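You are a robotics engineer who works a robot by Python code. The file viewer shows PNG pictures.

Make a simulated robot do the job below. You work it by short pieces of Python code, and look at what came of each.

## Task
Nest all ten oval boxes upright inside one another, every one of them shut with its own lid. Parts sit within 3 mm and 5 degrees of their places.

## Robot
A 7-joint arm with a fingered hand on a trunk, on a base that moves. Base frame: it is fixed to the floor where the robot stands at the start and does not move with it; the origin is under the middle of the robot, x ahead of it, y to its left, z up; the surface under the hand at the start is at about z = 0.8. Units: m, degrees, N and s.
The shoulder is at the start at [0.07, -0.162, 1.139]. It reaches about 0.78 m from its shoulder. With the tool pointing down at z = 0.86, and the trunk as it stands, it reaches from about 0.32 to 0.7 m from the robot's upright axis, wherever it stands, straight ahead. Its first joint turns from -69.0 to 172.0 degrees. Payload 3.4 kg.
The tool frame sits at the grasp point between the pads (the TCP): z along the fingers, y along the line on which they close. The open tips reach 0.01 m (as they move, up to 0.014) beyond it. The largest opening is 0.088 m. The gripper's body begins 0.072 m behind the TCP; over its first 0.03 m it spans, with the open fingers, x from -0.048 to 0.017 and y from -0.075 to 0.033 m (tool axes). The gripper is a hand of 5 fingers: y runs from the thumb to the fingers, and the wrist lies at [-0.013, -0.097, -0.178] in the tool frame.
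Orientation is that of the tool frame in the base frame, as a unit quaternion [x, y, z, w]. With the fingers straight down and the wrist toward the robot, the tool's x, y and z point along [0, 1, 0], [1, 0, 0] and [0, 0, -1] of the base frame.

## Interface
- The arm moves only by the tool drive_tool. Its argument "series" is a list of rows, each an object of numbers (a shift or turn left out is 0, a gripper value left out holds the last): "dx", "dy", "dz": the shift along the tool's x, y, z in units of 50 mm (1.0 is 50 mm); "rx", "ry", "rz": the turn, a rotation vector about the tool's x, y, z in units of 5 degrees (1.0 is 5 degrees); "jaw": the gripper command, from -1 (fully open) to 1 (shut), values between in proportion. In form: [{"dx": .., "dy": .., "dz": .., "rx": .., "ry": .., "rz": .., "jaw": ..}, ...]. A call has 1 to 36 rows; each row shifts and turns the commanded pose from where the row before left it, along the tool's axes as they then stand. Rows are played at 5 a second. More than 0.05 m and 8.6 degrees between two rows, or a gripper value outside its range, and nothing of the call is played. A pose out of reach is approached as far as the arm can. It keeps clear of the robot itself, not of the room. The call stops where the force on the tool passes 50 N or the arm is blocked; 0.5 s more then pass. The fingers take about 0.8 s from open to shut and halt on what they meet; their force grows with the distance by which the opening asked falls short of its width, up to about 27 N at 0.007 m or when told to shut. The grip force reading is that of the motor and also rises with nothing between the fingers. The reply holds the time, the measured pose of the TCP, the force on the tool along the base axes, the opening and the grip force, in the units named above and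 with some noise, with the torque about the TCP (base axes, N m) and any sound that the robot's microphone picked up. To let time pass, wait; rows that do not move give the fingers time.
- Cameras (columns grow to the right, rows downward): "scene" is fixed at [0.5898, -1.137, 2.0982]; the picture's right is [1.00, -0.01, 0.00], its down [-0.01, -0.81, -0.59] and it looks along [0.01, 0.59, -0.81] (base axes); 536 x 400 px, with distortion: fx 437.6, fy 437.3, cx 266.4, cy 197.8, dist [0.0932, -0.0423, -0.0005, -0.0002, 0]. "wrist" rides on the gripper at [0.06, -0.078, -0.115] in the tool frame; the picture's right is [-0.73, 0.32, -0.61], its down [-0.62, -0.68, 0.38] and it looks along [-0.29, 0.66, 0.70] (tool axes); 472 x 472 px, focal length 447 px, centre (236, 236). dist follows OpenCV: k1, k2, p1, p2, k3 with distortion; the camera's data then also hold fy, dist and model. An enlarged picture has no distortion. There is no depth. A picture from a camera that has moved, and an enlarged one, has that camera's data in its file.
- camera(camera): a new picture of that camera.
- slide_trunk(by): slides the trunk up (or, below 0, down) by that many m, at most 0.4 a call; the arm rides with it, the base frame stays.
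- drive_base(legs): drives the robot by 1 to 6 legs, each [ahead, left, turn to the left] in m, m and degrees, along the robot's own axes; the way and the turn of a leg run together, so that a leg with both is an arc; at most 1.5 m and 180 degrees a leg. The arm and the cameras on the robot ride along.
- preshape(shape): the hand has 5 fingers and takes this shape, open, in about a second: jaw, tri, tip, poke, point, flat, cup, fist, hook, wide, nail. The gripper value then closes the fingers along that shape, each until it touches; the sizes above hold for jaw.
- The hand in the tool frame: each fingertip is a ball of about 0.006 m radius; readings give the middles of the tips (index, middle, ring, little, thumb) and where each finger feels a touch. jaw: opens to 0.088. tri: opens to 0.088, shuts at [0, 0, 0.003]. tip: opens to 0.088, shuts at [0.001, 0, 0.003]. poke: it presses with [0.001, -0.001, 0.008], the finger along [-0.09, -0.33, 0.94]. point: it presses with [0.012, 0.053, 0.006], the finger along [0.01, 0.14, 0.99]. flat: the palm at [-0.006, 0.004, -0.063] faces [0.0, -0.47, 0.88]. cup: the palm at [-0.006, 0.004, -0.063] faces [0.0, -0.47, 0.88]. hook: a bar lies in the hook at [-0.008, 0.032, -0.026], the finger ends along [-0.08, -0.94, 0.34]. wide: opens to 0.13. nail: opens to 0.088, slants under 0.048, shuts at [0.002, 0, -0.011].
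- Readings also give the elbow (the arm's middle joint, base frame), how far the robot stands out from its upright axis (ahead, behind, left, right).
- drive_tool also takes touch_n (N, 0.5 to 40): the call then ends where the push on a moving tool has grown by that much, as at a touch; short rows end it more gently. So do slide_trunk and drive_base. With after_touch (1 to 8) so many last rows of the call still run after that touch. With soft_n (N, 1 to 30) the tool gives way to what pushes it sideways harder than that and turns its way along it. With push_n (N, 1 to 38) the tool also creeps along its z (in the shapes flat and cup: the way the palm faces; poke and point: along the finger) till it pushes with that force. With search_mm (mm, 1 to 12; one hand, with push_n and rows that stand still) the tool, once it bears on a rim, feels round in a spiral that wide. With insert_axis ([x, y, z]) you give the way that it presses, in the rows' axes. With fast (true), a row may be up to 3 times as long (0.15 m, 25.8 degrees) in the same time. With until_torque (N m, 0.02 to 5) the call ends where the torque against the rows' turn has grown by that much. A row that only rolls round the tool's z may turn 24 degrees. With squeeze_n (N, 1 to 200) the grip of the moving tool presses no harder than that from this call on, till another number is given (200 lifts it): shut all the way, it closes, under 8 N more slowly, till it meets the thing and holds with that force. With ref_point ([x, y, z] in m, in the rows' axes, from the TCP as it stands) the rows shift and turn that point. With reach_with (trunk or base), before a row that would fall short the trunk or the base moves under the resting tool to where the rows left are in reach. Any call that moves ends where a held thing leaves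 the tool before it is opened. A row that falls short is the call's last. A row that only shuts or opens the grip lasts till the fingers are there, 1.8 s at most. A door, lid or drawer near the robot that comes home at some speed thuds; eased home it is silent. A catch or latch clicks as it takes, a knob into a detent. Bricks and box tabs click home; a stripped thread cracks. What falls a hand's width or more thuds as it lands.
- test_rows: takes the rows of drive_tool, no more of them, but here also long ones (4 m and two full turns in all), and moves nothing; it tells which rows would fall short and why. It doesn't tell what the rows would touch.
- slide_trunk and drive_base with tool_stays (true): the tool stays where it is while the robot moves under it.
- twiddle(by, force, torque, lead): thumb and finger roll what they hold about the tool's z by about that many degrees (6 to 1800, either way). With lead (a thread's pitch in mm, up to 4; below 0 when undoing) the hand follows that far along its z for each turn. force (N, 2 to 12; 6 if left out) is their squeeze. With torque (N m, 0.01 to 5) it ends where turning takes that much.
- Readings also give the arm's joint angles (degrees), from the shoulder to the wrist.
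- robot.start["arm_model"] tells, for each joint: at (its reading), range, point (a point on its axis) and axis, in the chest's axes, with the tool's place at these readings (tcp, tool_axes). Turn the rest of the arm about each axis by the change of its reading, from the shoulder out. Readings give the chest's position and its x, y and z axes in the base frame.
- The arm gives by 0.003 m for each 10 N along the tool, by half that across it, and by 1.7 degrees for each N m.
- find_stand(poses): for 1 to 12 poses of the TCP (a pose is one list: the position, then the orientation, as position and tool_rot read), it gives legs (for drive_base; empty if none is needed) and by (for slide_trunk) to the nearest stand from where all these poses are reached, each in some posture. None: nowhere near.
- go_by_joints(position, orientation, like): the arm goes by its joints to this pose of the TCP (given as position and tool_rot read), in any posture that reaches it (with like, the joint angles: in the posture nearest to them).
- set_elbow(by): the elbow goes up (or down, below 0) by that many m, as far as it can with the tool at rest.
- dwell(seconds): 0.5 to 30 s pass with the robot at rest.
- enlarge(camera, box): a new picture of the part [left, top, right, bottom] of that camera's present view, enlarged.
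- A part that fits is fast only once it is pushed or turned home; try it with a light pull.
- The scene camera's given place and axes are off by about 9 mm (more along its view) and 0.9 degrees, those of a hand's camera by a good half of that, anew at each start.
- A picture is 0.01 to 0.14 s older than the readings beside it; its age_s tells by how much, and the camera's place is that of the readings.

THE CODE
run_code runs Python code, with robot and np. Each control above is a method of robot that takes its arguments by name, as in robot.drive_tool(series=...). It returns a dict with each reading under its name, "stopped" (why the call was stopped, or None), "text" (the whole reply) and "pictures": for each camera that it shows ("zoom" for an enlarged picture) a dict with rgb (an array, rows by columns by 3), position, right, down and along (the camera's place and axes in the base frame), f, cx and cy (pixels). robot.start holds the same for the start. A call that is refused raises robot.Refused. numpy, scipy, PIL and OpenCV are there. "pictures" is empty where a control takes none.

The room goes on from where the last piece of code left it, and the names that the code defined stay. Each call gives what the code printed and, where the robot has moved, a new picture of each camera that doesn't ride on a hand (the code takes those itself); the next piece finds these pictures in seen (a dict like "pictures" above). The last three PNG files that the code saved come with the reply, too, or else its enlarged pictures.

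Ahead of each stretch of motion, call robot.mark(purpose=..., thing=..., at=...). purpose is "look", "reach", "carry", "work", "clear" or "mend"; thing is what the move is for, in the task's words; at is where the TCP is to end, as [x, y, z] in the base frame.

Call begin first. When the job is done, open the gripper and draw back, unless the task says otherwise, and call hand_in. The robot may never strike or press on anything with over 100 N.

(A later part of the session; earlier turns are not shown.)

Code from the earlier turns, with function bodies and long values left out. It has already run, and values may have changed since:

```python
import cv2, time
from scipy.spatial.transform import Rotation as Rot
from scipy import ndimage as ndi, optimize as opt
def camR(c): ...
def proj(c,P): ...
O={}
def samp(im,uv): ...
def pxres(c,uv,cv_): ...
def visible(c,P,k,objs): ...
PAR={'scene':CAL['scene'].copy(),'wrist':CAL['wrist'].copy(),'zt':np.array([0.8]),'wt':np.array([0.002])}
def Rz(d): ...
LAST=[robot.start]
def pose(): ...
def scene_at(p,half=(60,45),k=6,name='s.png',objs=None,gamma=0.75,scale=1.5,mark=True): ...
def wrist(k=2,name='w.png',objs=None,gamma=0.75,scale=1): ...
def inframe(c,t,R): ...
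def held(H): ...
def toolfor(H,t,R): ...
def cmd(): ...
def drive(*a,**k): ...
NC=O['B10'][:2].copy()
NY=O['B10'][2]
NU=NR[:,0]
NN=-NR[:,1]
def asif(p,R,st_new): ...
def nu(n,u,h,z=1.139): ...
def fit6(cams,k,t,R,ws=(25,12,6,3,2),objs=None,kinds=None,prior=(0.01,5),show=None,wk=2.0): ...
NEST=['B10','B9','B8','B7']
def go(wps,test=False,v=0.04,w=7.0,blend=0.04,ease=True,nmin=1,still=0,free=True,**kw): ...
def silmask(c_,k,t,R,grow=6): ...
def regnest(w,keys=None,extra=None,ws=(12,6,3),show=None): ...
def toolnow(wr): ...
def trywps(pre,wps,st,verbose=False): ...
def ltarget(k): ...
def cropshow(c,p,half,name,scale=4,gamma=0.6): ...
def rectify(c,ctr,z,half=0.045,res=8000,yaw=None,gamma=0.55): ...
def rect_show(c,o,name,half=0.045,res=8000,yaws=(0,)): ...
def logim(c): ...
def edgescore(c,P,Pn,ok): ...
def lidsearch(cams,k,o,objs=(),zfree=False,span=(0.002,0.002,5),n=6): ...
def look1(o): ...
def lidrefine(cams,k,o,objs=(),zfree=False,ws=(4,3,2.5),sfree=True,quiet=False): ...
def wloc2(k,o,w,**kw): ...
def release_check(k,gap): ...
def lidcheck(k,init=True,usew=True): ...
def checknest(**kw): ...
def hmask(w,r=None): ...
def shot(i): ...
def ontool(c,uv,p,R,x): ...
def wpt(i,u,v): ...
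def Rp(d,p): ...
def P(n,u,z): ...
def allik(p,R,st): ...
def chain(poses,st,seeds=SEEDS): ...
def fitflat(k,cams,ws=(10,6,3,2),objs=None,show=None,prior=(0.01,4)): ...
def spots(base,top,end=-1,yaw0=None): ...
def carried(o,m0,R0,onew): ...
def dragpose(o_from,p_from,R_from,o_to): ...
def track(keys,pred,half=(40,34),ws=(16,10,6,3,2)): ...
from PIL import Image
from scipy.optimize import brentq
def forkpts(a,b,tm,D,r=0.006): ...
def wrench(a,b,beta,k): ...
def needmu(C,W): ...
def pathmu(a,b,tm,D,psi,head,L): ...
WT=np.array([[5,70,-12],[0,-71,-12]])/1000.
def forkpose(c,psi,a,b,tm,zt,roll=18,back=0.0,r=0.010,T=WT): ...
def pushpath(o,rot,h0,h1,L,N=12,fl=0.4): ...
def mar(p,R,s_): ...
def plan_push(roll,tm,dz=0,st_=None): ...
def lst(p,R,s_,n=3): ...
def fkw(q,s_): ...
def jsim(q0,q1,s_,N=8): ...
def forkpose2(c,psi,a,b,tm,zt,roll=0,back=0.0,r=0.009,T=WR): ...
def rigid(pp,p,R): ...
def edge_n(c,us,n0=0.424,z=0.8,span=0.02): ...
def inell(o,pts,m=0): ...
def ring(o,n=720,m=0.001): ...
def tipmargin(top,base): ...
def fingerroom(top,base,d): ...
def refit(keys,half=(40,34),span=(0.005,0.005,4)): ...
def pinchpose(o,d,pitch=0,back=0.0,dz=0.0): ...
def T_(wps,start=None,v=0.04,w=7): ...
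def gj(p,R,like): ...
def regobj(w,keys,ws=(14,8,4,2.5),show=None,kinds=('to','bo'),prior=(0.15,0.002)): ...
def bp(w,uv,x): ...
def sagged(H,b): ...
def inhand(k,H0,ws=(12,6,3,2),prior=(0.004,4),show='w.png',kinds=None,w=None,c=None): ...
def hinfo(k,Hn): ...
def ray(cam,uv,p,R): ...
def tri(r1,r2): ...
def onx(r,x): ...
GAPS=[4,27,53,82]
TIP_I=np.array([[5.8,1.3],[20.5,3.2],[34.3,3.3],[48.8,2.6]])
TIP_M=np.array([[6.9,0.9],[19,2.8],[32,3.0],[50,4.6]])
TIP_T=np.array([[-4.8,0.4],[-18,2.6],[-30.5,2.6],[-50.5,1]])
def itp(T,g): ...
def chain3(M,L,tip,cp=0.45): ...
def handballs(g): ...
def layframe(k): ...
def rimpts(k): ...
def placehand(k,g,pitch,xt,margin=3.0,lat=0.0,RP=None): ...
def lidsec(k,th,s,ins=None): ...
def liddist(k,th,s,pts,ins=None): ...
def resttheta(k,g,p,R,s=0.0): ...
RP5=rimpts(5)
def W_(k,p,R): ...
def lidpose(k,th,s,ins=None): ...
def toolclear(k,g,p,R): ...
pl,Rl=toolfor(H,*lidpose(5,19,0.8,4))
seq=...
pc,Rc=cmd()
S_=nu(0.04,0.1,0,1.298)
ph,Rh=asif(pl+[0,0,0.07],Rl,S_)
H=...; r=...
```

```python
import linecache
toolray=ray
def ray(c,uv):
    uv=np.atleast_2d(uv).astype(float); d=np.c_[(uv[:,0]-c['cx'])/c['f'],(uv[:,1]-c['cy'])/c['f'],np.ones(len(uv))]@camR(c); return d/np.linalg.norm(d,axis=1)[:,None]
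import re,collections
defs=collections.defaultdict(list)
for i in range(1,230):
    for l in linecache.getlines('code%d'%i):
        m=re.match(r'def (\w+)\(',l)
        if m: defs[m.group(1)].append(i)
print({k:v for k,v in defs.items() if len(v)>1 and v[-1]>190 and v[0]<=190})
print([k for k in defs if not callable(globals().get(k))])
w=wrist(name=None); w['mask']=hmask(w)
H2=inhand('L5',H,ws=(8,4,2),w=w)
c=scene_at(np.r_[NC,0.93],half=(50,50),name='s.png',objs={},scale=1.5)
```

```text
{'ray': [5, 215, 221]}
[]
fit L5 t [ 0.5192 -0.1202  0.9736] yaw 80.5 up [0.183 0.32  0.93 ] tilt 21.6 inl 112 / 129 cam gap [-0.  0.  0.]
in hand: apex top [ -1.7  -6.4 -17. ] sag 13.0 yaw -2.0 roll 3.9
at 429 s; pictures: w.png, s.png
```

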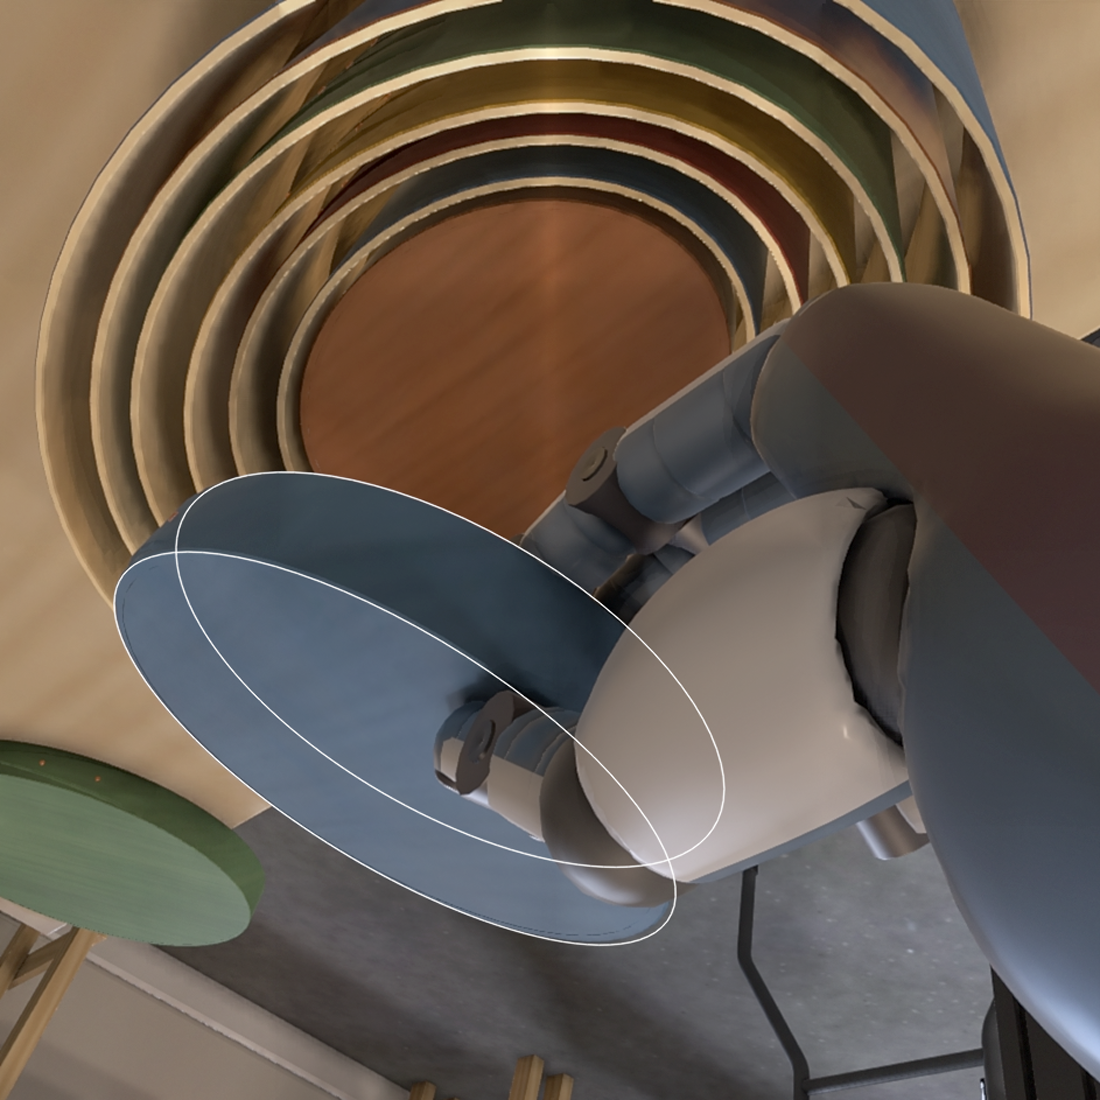

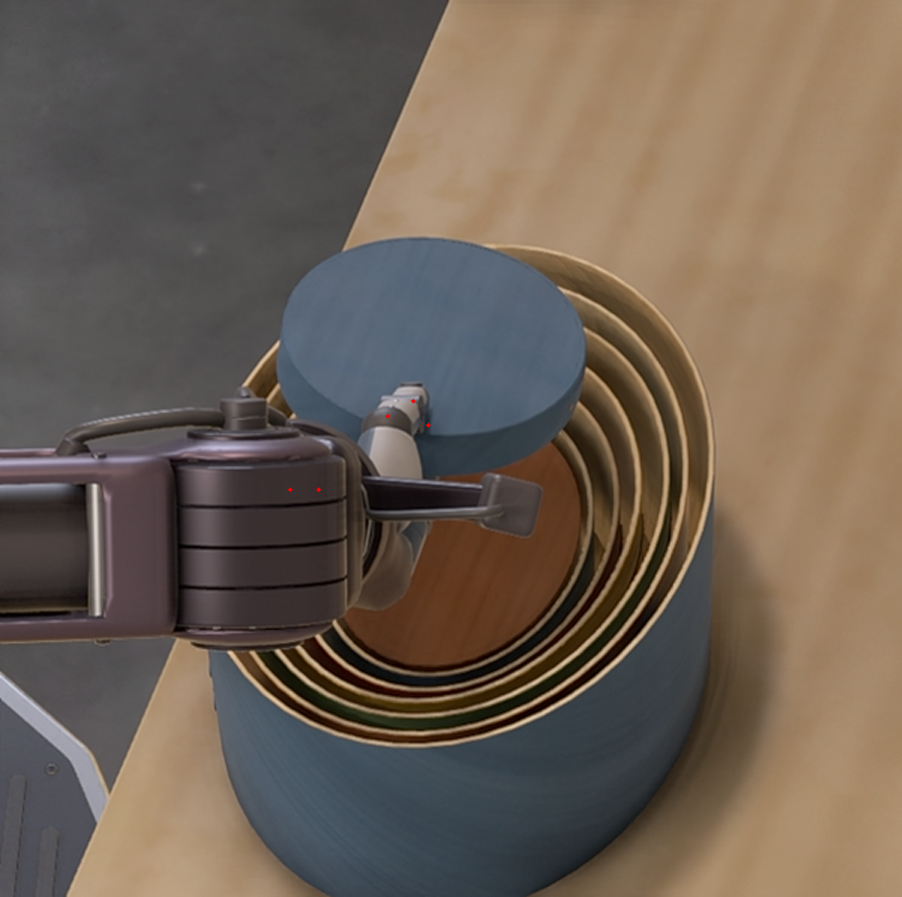

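```python
def layinfo(k,t,Q,nm=''):
    c0,F,_=layframe(k); a,b,h=PAR['sL%d'%k]; Q=Q@Rz(180) if (F.T@Q)[0,0]<0 else Q; Ql=F.T@Q; B=O['B%d'%k]
    L=lambda v:(F.T@(t+Q@np.array(v)-c0))*1e3
    far=L([a-0.0018,0,0]); near=L([-a,0,0])
    print(nm,'tilt %.1f roll %.1f yaw %.1f | far corner s %.1f y %.1f over rim %.1f | near bottom x %.1f y %.1f z %.1f'%(np.degrees(-np.arcsin(Ql[2,0])),np.degrees(np.arcsin(Ql[2,1])),np.degrees(np.arctan2(Ql[1,0],Ql[0,0])),far[0]-B[3]*1e3,far[1],far[2]-B[6]*1e3,*near))
def laymeasure(k,ws=(8,5,3,2),prior=(0.003,3),show=True):
    global H
    key='L%d'%k; w=wrist(name=None); w['mask']=hmask(w); t,Q=held(H); wr=regnest(w,extra=silmask(w,key,t,Q,grow=14)); pt,Rt=toolnow(wr); t0,Q0=pt+Rt@H[0],Rt@H[1]
    objs={j:O[j] for j in NEST}; c=scene_at(np.r_[NC,t0[2]],half=(42,42),name=None)
    ta,Qa=fit6([wr],key,t0,Q0,ws=ws,prior=prior,objs=objs)
    tb,Qb=fit6([c,wr],key,ta,Qa,ws=(5,3,2),prior=prior,objs=objs,show=['s.png','w.png'] if show else None)
    for nm,t,Q in(('held',t0,Q0),('wrist',ta,Qa),('both',tb,Qb)): layinfo(k,t,Q,nm)
    H=(Rt.T@(tb-pt),Rt.T@Qb); hinfo(key,H); print('true-cmd',np.round((pt-cmd()[0])*1e3,1),'hand clear',toolclear(k,LAST[0]['finger_gap']*1e3-4,pt,Rt))
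    return (tb,Qb),(pt,Rt),wr,c
H=H2
(tb,Qb),(pt,Rt),wr,c=laymeasure(5)
```

```text
Traceback (most recent call last):
  File "code222", line 9, in laymeasure
    key='L%d'%k; w=wrist(name=None); w['mask']=hmask(w); t,Q=held(H); wr=regnest(w,extra=silmask(w,key,t,Q,grow=14)); pt,Rt=toolnow(wr); t0,Q0=pt+Rt@H[0],Rt@H[1]
                                                                         ~~~~~~~^^^^^^^^^^^^^^^^^^^^^^^^^^^^^^^^^^^^
  File "code90", line 15, in regnest
    cc=mk(p); obs=[(k,kd,snap(cc,curve(O[k],kd),kd,k,objs,w_)) for k in keys for kd in(['ro','ri'] if k[0]=='B' else ['to'])]; obs=[x for x in obs if len(x[2])]; fs=max(w_/4,1)
                         ~~~~^^^^^^^^^^^^^^^^^^^^^^^^^^^^^^^^
  File "code9", line 38, in snap
    P=ell(*cv_,t); x,y,yaw,a,b,z=cv_
  File "code5", line 12, in ell
    cs,sn=np.cos(np.radians(yaw)),np.sin(np.radians(yaw)); u=a*np.cos(t); v=b*np.sin(t)
                                                             ~^~~~~~~~~~
ValueError: operands could not be broadcast together with shapes (2,3) (180,)
at 429 s; pictures: 1840_zoom.png, 1841_zoom.png, 1842_zoom.png
```

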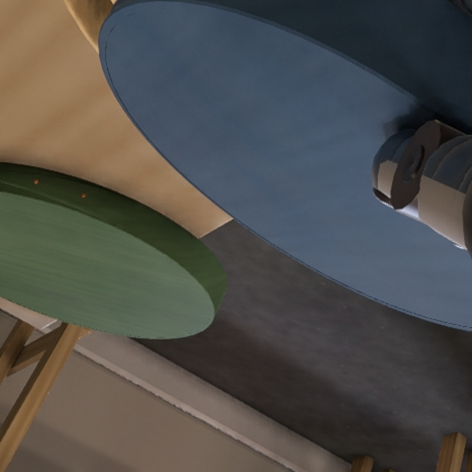

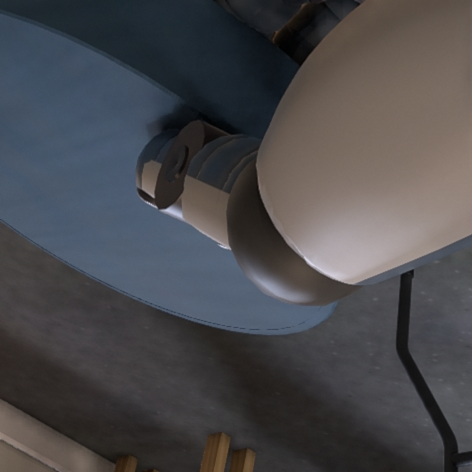

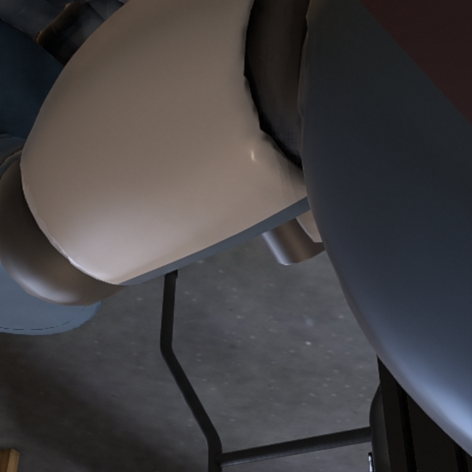

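```python
WIDE_T=WT; WT=0.0017
(tb,Qb),(pt,Rt),wr,c=laymeasure(5)
```

```text
reg deg [-0.1   0.03  0.08] mm [-0.1 -1.7 -1.9] inl 970 / 985
fit L5 t [ 0.519  -0.1207  0.9701] yaw 81.9 up [0.172 0.322 0.931] tilt 21.4 inl 116 / 131 cam gap [ 0.  0. -0.]
fit L5 t [ 0.5193 -0.1197  0.9695] yaw 82.2 up [0.172 0.32  0.932] tilt 21.3 inl 333 / 356 cam gap [-0.2  0.  -0. ]
held tilt 20.5 roll 6.9 yaw 5.5 | far corner s 1.0 y 16.0 over rim 62.7 | near bottom x -69.0 y 2.0 z 998.7
wrist tilt 20.2 roll 6.8 yaw 6.8 | far corner s 2.4 y 17.7 over rim 61.7 | near bottom x -67.5 y 0.5 z 997.0
both tilt 20.1 roll 6.9 yaw 7.1 | far corner s 3.4 y 18.0 over rim 61.2 | near bottom x -66.5 y 0.1 z 996.1
in hand: apex top [  0.3  -4.3 -14.4] sag 12.7 yaw -3.6 roll 3.4
true-cmd [-1.3 -0.7 -0.7] hand clear (69.1, 2)
at 429 s; pictures: s.png, w.png
```

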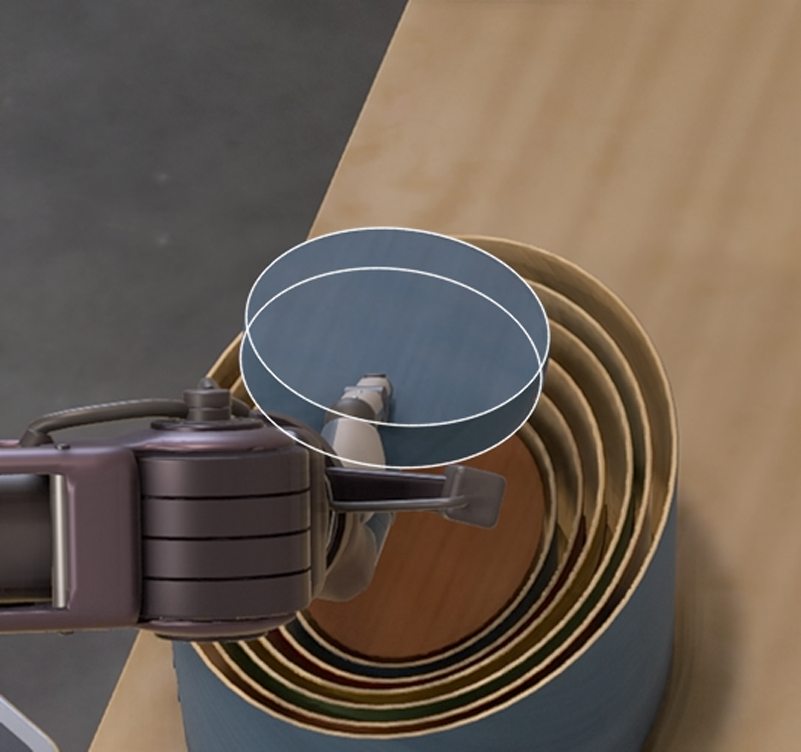

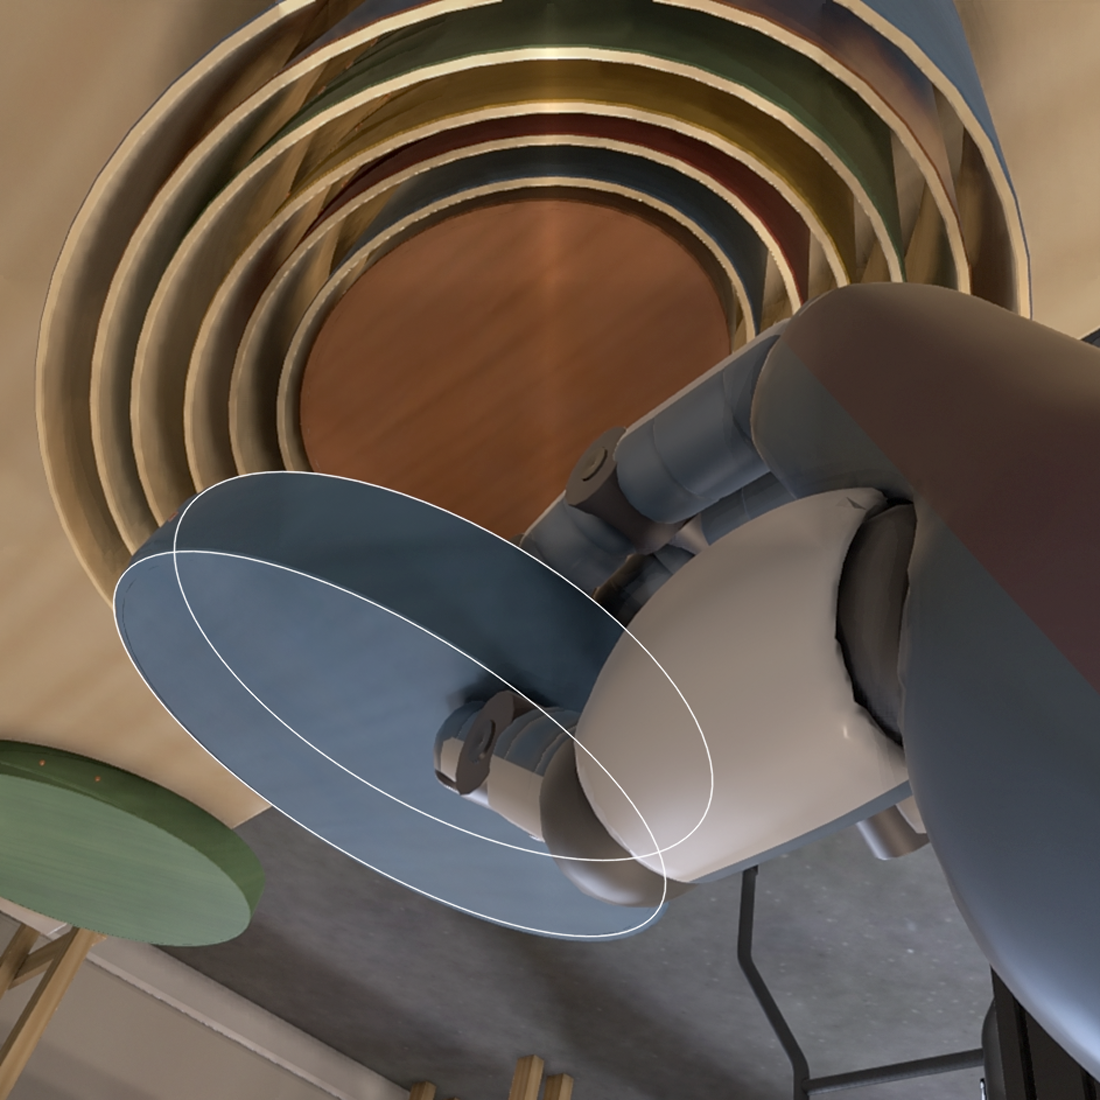

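```python
def laymove(k,tQ,ptRt,th,s,ins,y=0.0):
    """commanded pose that takes the measured lid to this pose"""
    t,Q=lidpose(k,th,s,ins); t=t+layframe(k)[1][:,1]*y/1e3; t0,Q0=tQ
    if (Q.T@Q0)[0,0]<0: Q=Q@Rz(180)
    dR=Q@Q0.T; pt,Rt=ptRt; pn=t+dR@(pt-t0); Rn=dR@Rt; pc,Rc=cmd()
    return pc+(pn-pt),dR@Rc,pn,Rn
for th,ins in((19,4),(20,4),(21,4),(20.5,5)):
    p,R,pn,Rn=laymove(5,(tb,Qb),(pt,Rt),th,0.8,ins); print(th,ins,np.round(pn,4),'pitch %.1f'%np.degrees(-np.arcsin(Rn[2,2])),toolclear(5,4,pn,Rn))
p,R,pn,Rn=laymove(5,(tb,Qb),(pt,Rt),20,0.8,-14)
r=go([(p,R)],v=0.014,w=3,still=2); print(r['fingertips'],r.get('touch'))
(tb,Qb),(pt,Rt),wr,c=laymeasure(5)
```

```text
19 4 [ 0.514  -0.1777  0.9397] pitch 6.1 (-0.4, 2)
20 4 [ 0.5143 -0.1766  0.9418] pitch 7.1 (2.7, 2)
21 4 [ 0.5146 -0.1755  0.944 ] pitch 8.1 (6.0, 2)
20.5 5 [ 0.5145 -0.1761  0.9419] pitch 7.6 (3.5, 2)
t 430.6 stop None p [0.5147, -0.177, 0.9614] yaw -76.7 zaxis [ 0.306  0.944 -0.125] F [0.1, 0.0, -0.7] T [-0.04, -0.01, 0.0] gap 0.0088 ff 27.1
   q [19.5, 67.3, -40.6, 86.6, -62.6, 52.6, -87.1] base [0.0675, 0.091, 0.1] chest [0.0666, 0.0867, 1.2961] {'mean force': [0.15, 0.15, -0.41], 'touch': [[0.009, 0.0146, -0.0151], [-0.0054, 0.0026, 0.0051], None, None, [-0.0006, -0.0022, -0.0012]], "joints allow a turn about the tool's z of": [40.0, -70.0]}
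   rows 8 err mm [-1.  -1.1  0.9] deg [-0.15  0.07 -0.35]
[[0.0059, 0.008, 0.0024], [-0.0083, 0.0065, -0.0005], [-0.0214, -0.0036, -0.0543], [-0.0304, -0.0057, -0.0594], [0.0006, -0.005, -0.0003]] [[0.009, 0.0146, -0.0151], [-0.0054, 0.0026, 0.0051], None, None, [-0.0006, -0.0022, -0.0012]]
reg deg [0.14 0.07 0.11] mm [ 1.1 -2.1 -0.6] inl 815 / 842
fit L5 t [ 0.5294 -0.1222  0.9201] yaw 77.2 up [0.071 0.31  0.948] tilt 18.5 inl 104 / 122 cam gap [ 0.  0. -0.]
fit L5 t [ 0.5282 -0.1263  0.9231] yaw 73.4 up [0.088 0.318 0.944] tilt 19.3 inl 287 / 342 cam gap [-0.1 -0.   0. ]
held tilt 19.9 roll 0.1 yaw -0.2 | far corner s 0.5 y -0.4 over rim 13.8 | near bottom x -70.7 y 0.1 z 948.3
wrist tilt 18.5 roll 0.0 yaw 2.1 | far corner s 4.8 y 1.5 over rim 13.8 | near bottom x -67.5 y -3.9 z 944.8
both tilt 19.3 roll -0.4 yaw -1.7 | far corner s 0.2 y -3.2 over rim 15.8 | near bottom x -71.5 y 1.1 z 948.7
in hand: apex top [ -0.6  -4.7 -15.5] sag 12.1 yaw -2.1 roll 3.4
true-cmd [-0.8 -0.4 -1.7] hand clear (18.8, 2)
at 431 s; pictures: scene, s.png, w.png
```

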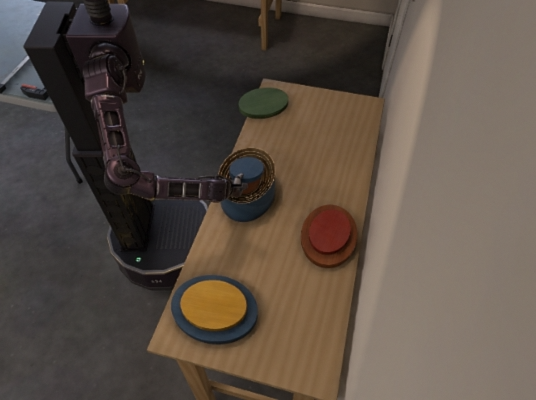

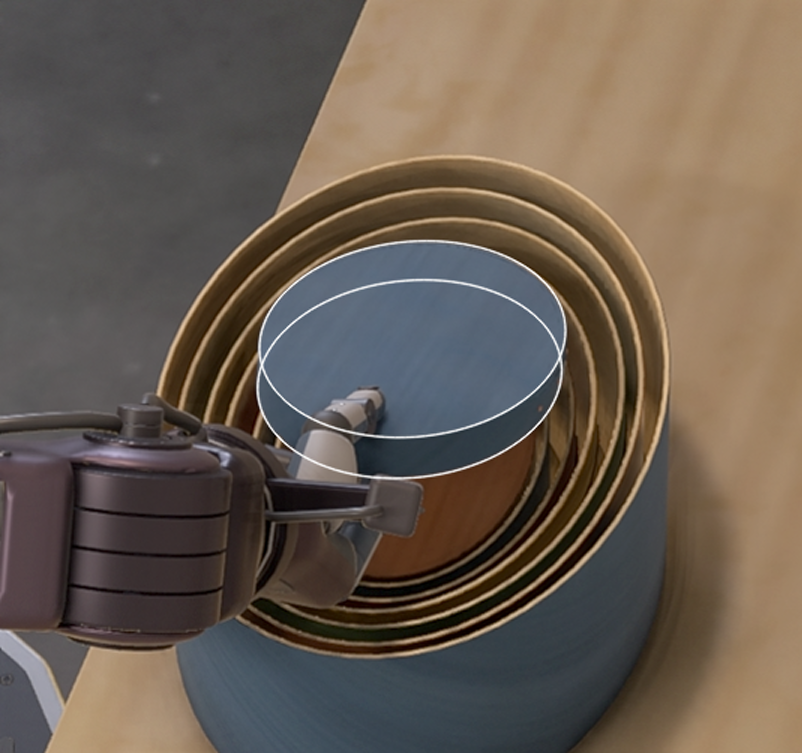

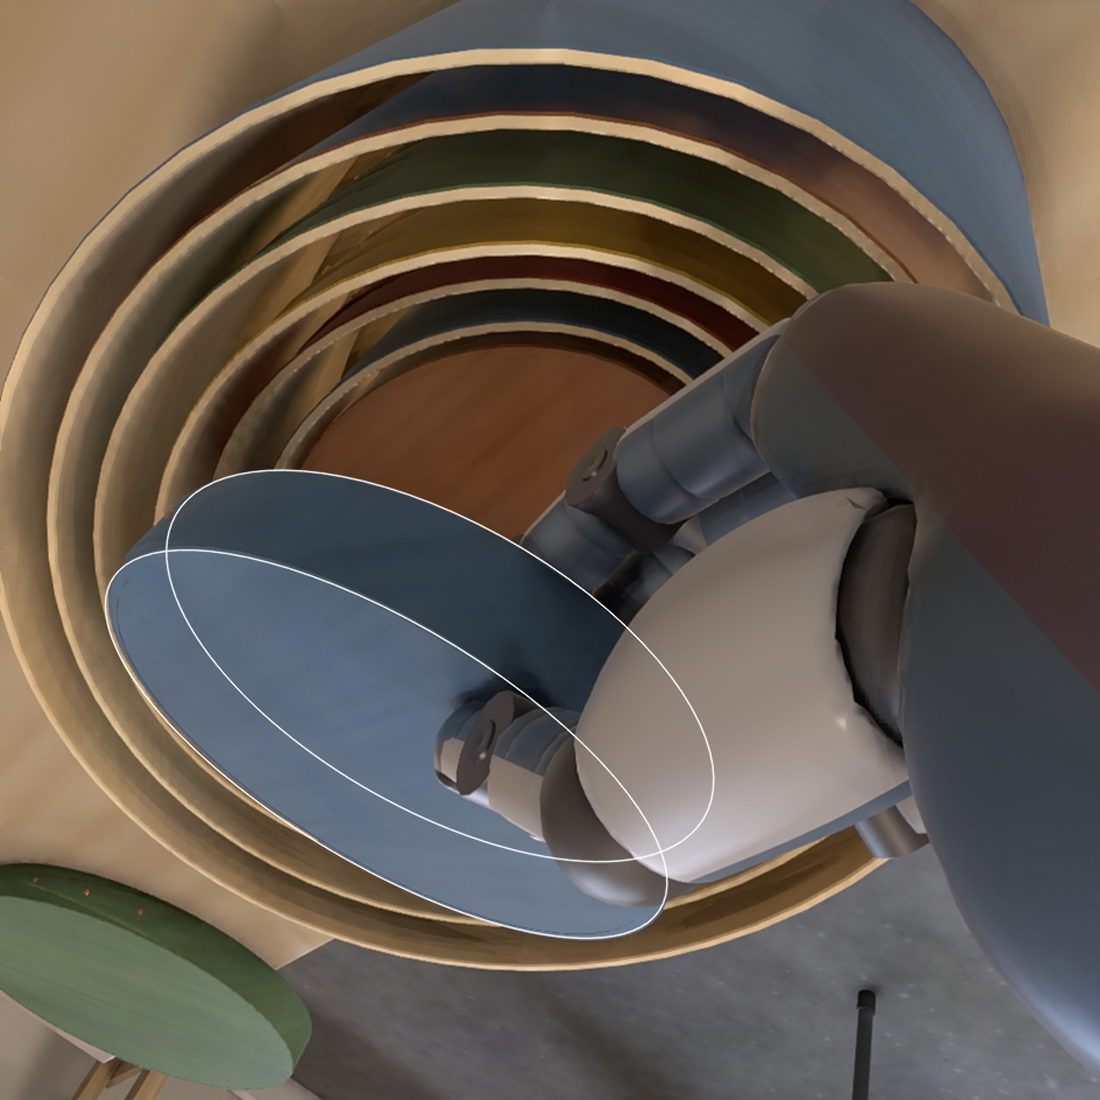

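```python
def lidedges(cam,key,t,Q,w_,objs=None,n=240,maskpts=None):
    """outline points of a lid: walk outward from its own colour to the first half-way change"""
    a,b,h=PAR['s'+key]; tt=np.linspace(0,2*np.pi,n,endpoint=False); out=[]
    if 'lg' not in cam: cam['lg']=ndi.gaussian_filter((cam['rgb']/255.)**1.0,(0.7,0.7,0))
    cl=Q.T@(cam['position']-t); nrm=np.c_[np.cos(tt)/a,np.sin(tt)/b]; nrm/=np.linalg.norm(nrm,axis=1)[:,None]
    xy=np.c_[a*np.cos(tt),b*np.sin(tt)]; v=cl[:2]-xy; facing=(v*nrm).sum(1)/np.linalg.norm(v,axis=1)
    for z,sel,kd in((h,facing<-0.05,'far'),(h,facing>0.25,'in'),(0,facing>0.25,'bo')):
        Pw=np.c_[xy,np.full(n,z)]@Q.T+t; uv=proj(cam,Pw); T=proj(cam,np.c_[a*np.cos(tt+1e-3),b*np.sin(tt+1e-3),np.full(n,z)]@Q.T+t)-uv; T/=np.linalg.norm(T,axis=1)[:,None]; N=np.c_[T[:,1],-T[:,0]]
        N*=np.sign(((proj(cam,Pw+1e-4*np.c_[nrm,np.zeros(n)]@Q.T)-uv)*N).sum(1))[:,None]
        Hh,Ww=cam['rgb'].shape[:2]; ok=sel&(uv[:,0]>w_+8)&(uv[:,0]<Ww-w_-9)&(uv[:,1]>w_+8)&(uv[:,1]<Hh-w_-9)
        if objs: ok&=visible(cam,Pw,key,objs)
        if cam.get('mask') is not None: ok&=~cam['mask'][uv[:,1].clip(0,Hh-1).astype(int),uv[:,0].clip(0,Ww-1).astype(int)]
        s=np.arange(-w_-4,w_+4.01,0.25); pr=samp(cam['lg'],uv[ok][:,None]+s[None,:,None]*N[ok][:,None]); pts=[]
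        for i,p in zip(np.where(ok)[0],pr):
            ins=p[:10].mean(0); 
            if p[:10].std(0).max()>0.02: continue
            g=np.linalg.norm(np.gradient(p,0.25,axis=0),axis=1); g[:12]=0; g[-12:]=0
            if g.max()<0.008: continue
            pk_=np.where((g[1:-1]>=g[:-2])&(g[1:-1]>g[2:])&(g[1:-1]>(0.3 if kd!='in' else 0.99)*g.max()))[0]+1
            if not len(pk_) or pk_[0]<=12 or pk_[0]>=len(s)-13: continue
            pts.append(uv[i]+s[pk_[0]]*N[i])
        if pts: out.append((kd,z,np.array(pts)))
    return out
def lidfit(cams,key,t,Q,ws=(10,5,3),objs=None,prior=(0.004,4),gap=0.0003,show=None,wts=None):
    a,b,h=PAR['s'+key]; t0,Q0=t.copy(),Q.copy(); off=np.zeros(3)
    for w_ in ws:
        obs=[(c,kd,z,uv) for c in cams for kd,z,uv in lidedges(c,key,t+(off if c['cam']=='wrist' else 0),Q,w_*(1 if c['cam']=='wrist' else 0.6),objs)]
        tr=lambda p:(t+p[:3],Rot.from_rotvec(p[3:6]).as_matrix()@Q)
        def parts(p):
            t2,Q2=tr(p); return [pxres(inframe(c,t2+(p[6:9] if c['cam']=='wrist' else 0),Q2),uv,(0,0,0,a,b,z)) for c,kd,z,uv in obs]
        sc=np.concatenate([np.full(len(uv),{'far':1,'in':1.5,'bo':1.5}[kd]*(1.2 if c['cam']=='wrist' else 0.6)) for c,kd,z,uv in obs]); fs=max(w_/4,0.8)
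        def g(p):
            r=np.concatenate(parts(p))/sc; t2,Q2=tr(p)
            return np.r_[np.sign(r)*fs*np.sqrt(np.log1p((r/fs)**2))/2,(t2-t0)/prior[0],np.degrees(Rot.from_matrix(Q2@Q0.T).as_rotvec())/prior[1],p[6:9]/gap]
        s=opt.least_squares(g,np.r_[np.zeros(6),off],x_scale=[.001]*3+[.01]*3+[.001]*3); pr=parts(s.x); t,Q=tr(s.x); off=s.x[6:9]
    print('lidfit',[(c['cam'][0],kd,len(r),round(float(np.median(r)),1),round(float(np.median(np.abs(r))),1)) for (c,kd,z,uv),r in zip(obs,pr)],'gap',np.round(off*1e3,1))
    if show:
        for c,nm in zip(cams,show):
            sc_=1.5 if c['cam']=='scene' else 1.25; im=cv2.resize((255*(c['rgb']/255.)**.7).astype(np.uint8),None,fx=sc_,fy=sc_,interpolation=cv2.INTER_CUBIC); tt=np.linspace(0,2*np.pi,300)
            for z in(0,h):
                uv=(proj(c,np.c_[a*np.cos(tt),b*np.sin(tt),np.full(300,z)]@Q.T+t+(off if c['cam']=='wrist' else 0))+.5)*sc_-.5; cv2.polylines(im,[np.round(uv*16).astype(np.int32)],False,(255,255,255),1,cv2.LINE_AA,4)
            for c2,kd,z,uv in obs:
                if c2 is c:
                    for u in (uv+.5)*sc_-.5: cv2.circle(im,(int(round(u[0])),int(round(u[1]))),1,(255,0,0),-1)
            Image.fromarray(im).save(nm)
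    return t,Q
objs={j:O[j] for j in NEST}
t1,Q1=lidfit([wr],'L5',tb,Qb,ws=(14,7,4),objs=objs); layinfo(5,t1,Q1,'wrist')
t2,Q2=lidfit([c],'L5',tb,Qb,objs=objs); layinfo(5,t2,Q2,'scene')
t3,Q3=lidfit([c,wr],'L5',tb,Qb,ws=(14,7,4),objs=objs,show=['s.png','w.png']); layinfo(5,t3,Q3,'both')
```

```text
lidfit [('w', 'far', 92, 0.0, 0.6), ('w', 'in', 33, 1.0, 1.7), ('w', 'bo', 34, -0.2, 0.5)] gap [-0.  0. -0.]
wrist tilt 19.5 roll -0.8 yaw -4.8 | far corner s 0.2 y -6.9 over rim 14.4 | near bottom x -70.9 y 5.2 z 947.9
lidfit [('s', 'far', 120, 0.0, 0.3), ('s', 'in', 81, 0.1, 0.2), ('s', 'bo', 73, -0.1, 0.2)] gap [0. 0. 0.]
scene tilt 19.7 roll -0.1 yaw -1.2 | far corner s 0.6 y -2.2 over rim 14.4 | near bottom x -70.8 y 0.9 z 948.3
lidfit [('s', 'far', 119, 0.0, 0.3), ('s', 'in', 82, 0.2, 0.2), ('s', 'bo', 74, -0.1, 0.2), ('w', 'far', 90, -0.0, 0.8), ('w', 'in', 32, 2.7, 2.7), ('w', 'bo', 34, -0.3, 0.4)] gap [ 0.2 -0.  -0.1]
both tilt 19.7 roll -0.1 yaw -1.1 | far corner s 0.6 y -2.2 over rim 14.3 | near bottom x -70.8 y 0.7 z 948.3
at 431 s; pictures: s.png, w.png
```

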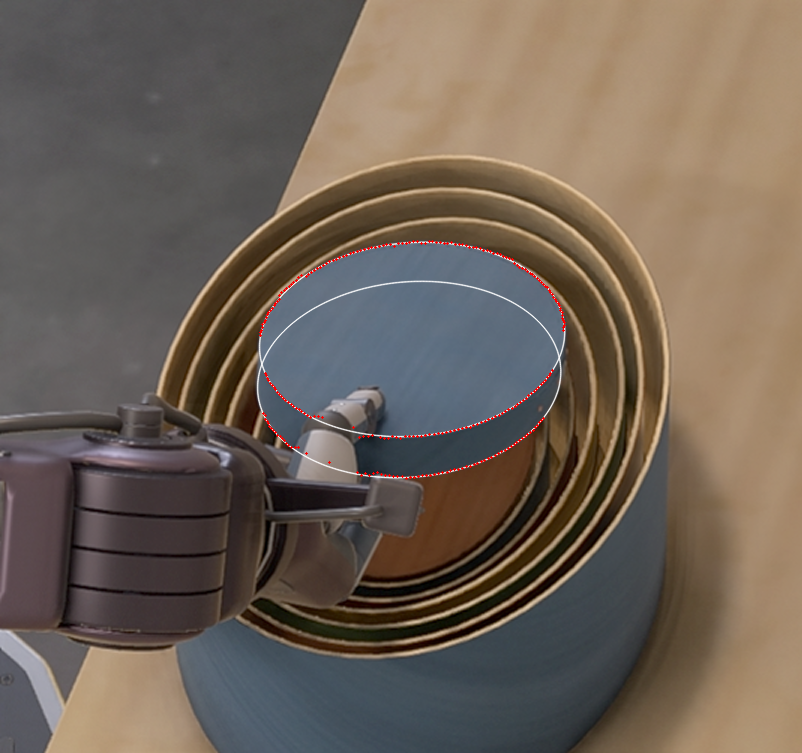

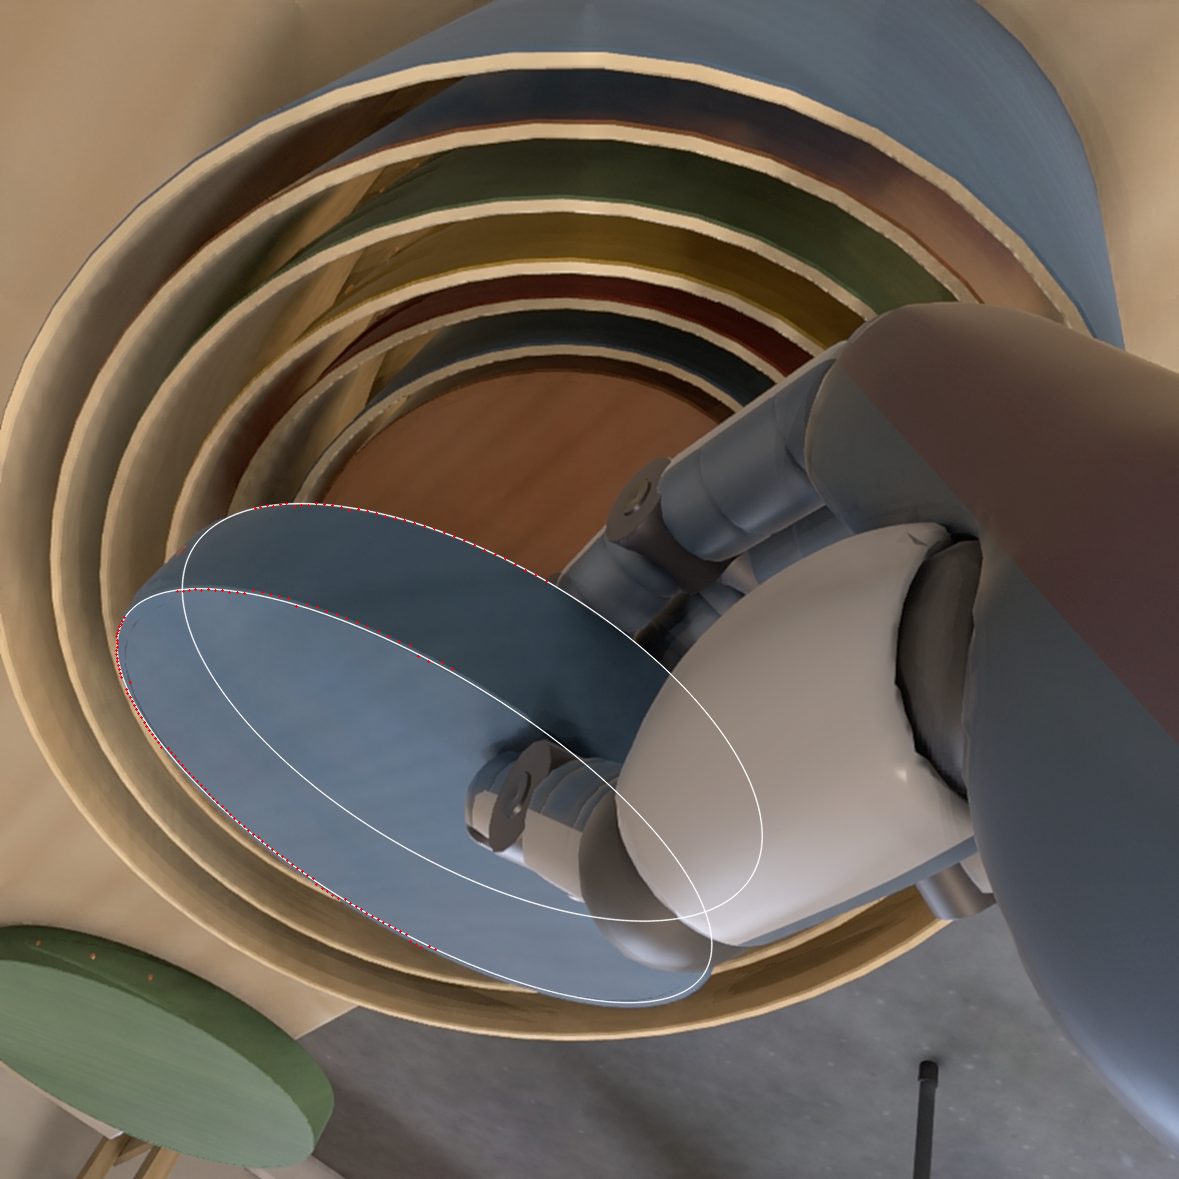

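```python
def laymeasure(k,ws=(14,7,4),prior=(0.003,3),show=True,useH=True,guess=None):
    global H
    key='L%d'%k; w=wrist(name=None); w['mask']=hmask(w); t,Q=guess or held(H); wr=regnest(w,extra=silmask(w,key,t,Q,grow=14)); pt,Rt=toolnow(wr); t0,Q0=guess or (pt+Rt@H[0],Rt@H[1])
    objs={j:O[j] for j in NEST}; c=scene_at(np.r_[NC,t0[2]+0.01],half=(42,42),name=None)
    tb,Qb=lidfit([c,wr],key,t0,Q0,ws=ws,prior=prior,objs=objs,show=['s.png','w.png'] if show else None)
    for nm,t,Q in(('guess',t0,Q0),('both',tb,Qb)): layinfo(k,t,Q,nm)
    H=(Rt.T@(tb-pt),Rt.T@Qb); hinfo(key,H); print('true-cmd',np.round((pt-cmd()[0])*1e3,1),'hand clear',toolclear(k,max(LAST[0]['finger_gap']*1e3,9)-5*(LAST[0]['finger_force']>10),pt,Rt))
    return (tb,Qb),(pt,Rt),wr,c
H=(Rt.T@(t3-pt),Rt.T@Q3)
pa_,Ra_,_,_=laymove(5,(t3,Q3),(pt,Rt),20.5,1.5,-8)
p,R,pn,Rn=laymove(5,(t3,Q3),(pt,Rt),20.5,1.5,4); print(toolclear(5,4,pn,Rn))
r=go([(pa_,Ra_),(p,R)],v=0.005,w=1,blend=0.003,still=2,free=False); print(r['fingertips'],r.get('touch'))
(tb,Qb),(pt,Rt),wr,c=laymeasure(5)
```

```text
(4.9, 2)
t 432.3 stop None p [0.5164, -0.1757, 0.9446] yaw -76.7 zaxis [ 0.289  0.948 -0.133] F [-0.8, 0.5, 0.3] T [-0.01, 0.03, -0.02] gap 0.0078 ff 26.8
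   q [20.1, 64.9, -41.3, 83.6, -63.9, 53.6, -89.2] base [0.0675, 0.091, 0.1] chest [0.0666, 0.0868, 1.2961] {'mean force': [-0.49, -0.2, 0.16], 'touch': [[0.0099, 0.0142, -0.015], [-0.0061, 0.0038, 0.0047], None, None, [0.0004, -0.0019, -0.0014]], "joints allow a turn about the tool's z of": [30.0, -70.0]}
   rows 8 err mm [ 0.5 -0.7  0.1] deg [ 0.25 -0.26 -0.17]
[[0.0072, 0.0082, 0.0018], [-0.0083, 0.0065, -0.0005], [-0.0214, -0.0036, -0.0543], [-0.0304, -0.0057, -0.0594], [0.0006, -0.005, -0.0003]] [[0.0099, 0.0142, -0.015], [-0.0061, 0.0038, 0.0047], None, None, [0.0004, -0.0019, -0.0014]]
reg deg [0.02 0.09 0.08] mm [ 0.5 -0.7 -0.8] inl 853 / 879
lidfit [('s', 'far', 119, 0.1, 0.1), ('s', 'in', 85, -0.0, 0.2), ('s', 'bo', 75, -0.1, 0.3), ('w', 'far', 90, 0.1, 0.4), ('w', 'in', 32, -1.5, 1.8), ('w', 'bo', 34, 0.1, 0.3)] gap [ 0.  -0.1 -0.1]
guess tilt 20.3 roll -0.3 yaw -0.0 | far corner s 1.8 y 0.2 over rim -2.7 | near bottom x -69.1 y 0.2 z 932.8
both tilt 19.8 roll -2.9 yaw -1.7 | far corner s 2.9 y -3.0 over rim -2.6 | near bottom x -68.3 y 1.3 z 931.7
in hand: apex top [ -2.2  -3.6 -13.9] sag 12.1 yaw -1.0 roll 1.3
true-cmd [-1.1 -0.3 -0.9] hand clear (5.3, 2)
at 432 s; pictures: scene, s.png, w.png
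```

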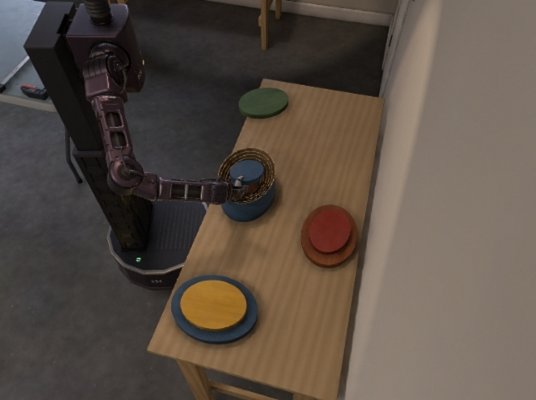

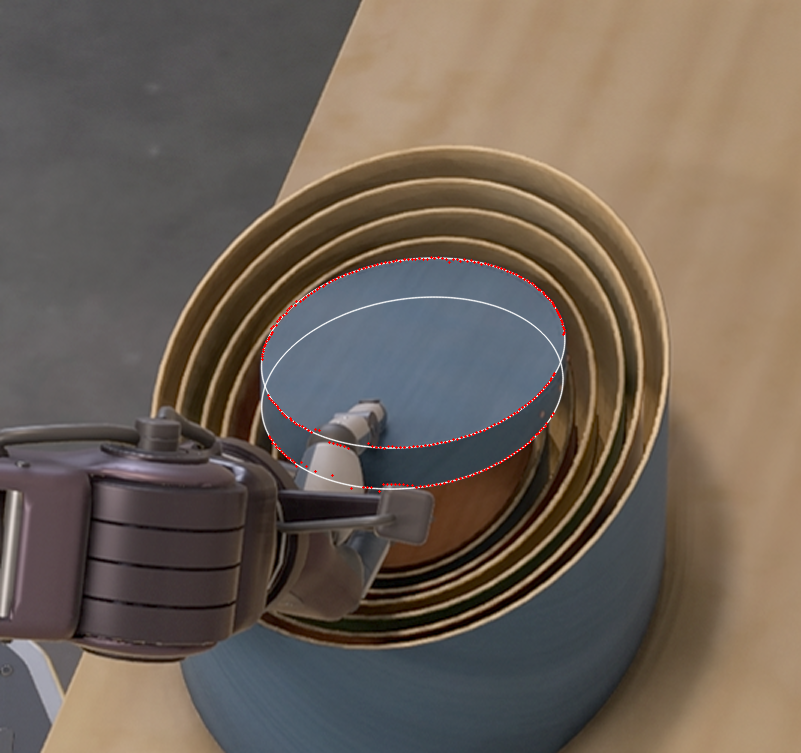

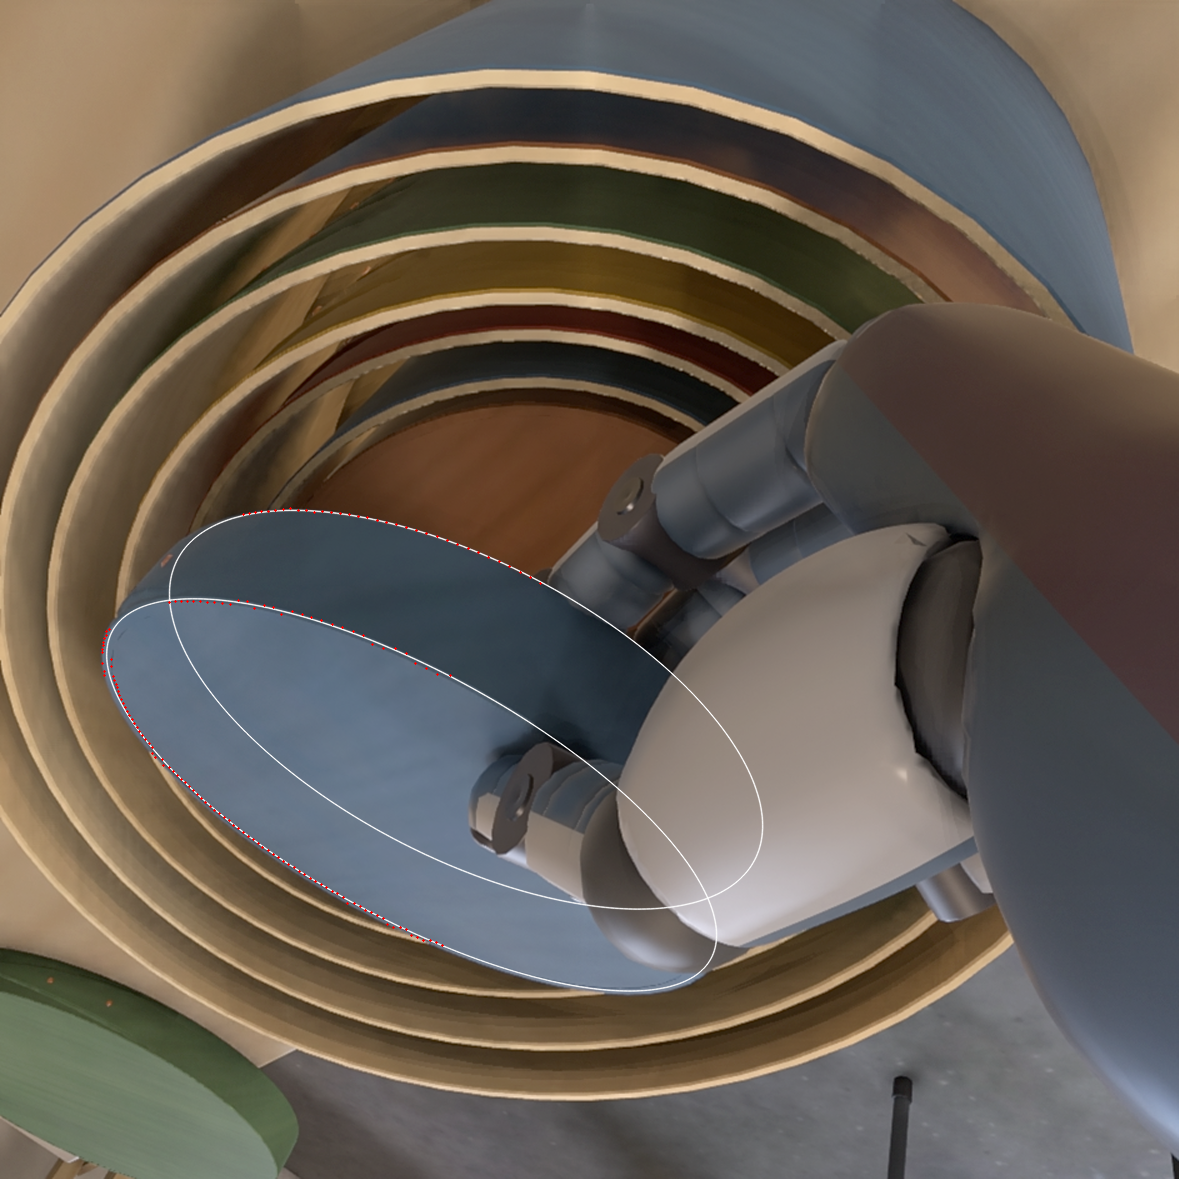

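```python
def sdring(pts,a,b,z0,z1,wt,plate=None):
    X,Y,Z=pts.T; F=np.sqrt((X/a)**2+(Y/b)**2); rho=(F-1)*F/np.sqrt((X/a**2)**2+(Y/b**2)**2+1e-12)
    box=lambda u0,u1,v0,v1:(lambda du,dv:np.hypot(np.maximum(du,0),np.maximum(dv,0))+np.minimum(np.maximum(du,dv),0))(np.maximum(u0-rho,rho-u1),np.maximum(v0-Z,Z-v1))
    d=box(-wt,0,z0,z1); return d if plate is None else np.minimum(d,box(-1,0,z1-plate,z1))
def lidgaps(k,t,Q):
    a,b,h=PAR['sL%d'%k]; tt=np.linspace(0,2*np.pi,360,endpoint=False); c0,F,_=layframe(k)
    L=np.concatenate([np.c_[(a-m)*np.cos(tt),(b-m)*np.sin(tt),np.full(360,z)] for m,z in((0,0),(0.0018,0),(0,h))])@Q.T+t; out=[]
    for j in range(k,min(k+2,11)):
        o=O['B%d'%j]; d1=sdring((L-np.r_[o[:2],0])@Rz(o[2]),o[3],o[4],o[5],o[6],0.0017)
        Rm=np.concatenate([np.c_[ring(o,360,m),np.full(360,o[6])] for m in(0,0.0017)]); d2=sdring((Rm-t)@Q,a,b,0,h,0.0018,0.0034)
        Pp=np.r_[L,Rm]; d=np.r_[d1,d2]; i=d.argmin(); out.append(('B%d'%j,round(float(d[i]*1e3),1),np.round((Pp[i]-c0)@F*1e3).tolist()))
    return out
print(lidgaps(5,tb,Qb))
for th,s,ins in((20.5,1.5,4),(20,1.5,8),(19,1,12),(17,1,None),(15,0.5,None)): print(th,s,ins,lidgaps(5,*lidpose(5,th,s,ins)))
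```

```text
[('B5', 1.9, [63.0, 27.0, 882.0]), ('B6', 1.0, [82.0, 6.0, 888.0])]
20.5 1.5 4 [('B5', 1.5, [75.0, 0.0, 878.0]), ('B6', 1.2, [75.0, 23.0, 888.0])]
20 1.5 8 [('B5', 1.5, [75.0, -0.0, 874.0]), ('B6', 0.0, [78.0, 18.0, 888.0])]
19 1 12 [('B5', 1.0, [74.0, 0.0, 870.0]), ('B6', -0.4, [76.0, 22.0, 888.0])]
17 1 None [('B5', -0.0, [73.0, 0.0, 882.0]), ('B6', -0.4, [66.0, 35.0, 888.0])]
15 0.5 None [('B5', -0.0, [73.0, 0.0, 882.0]), ('B6', 0.4, [63.0, 37.0, 889.0])]
at 432 s; pictures: none, as the robot has not moved
```

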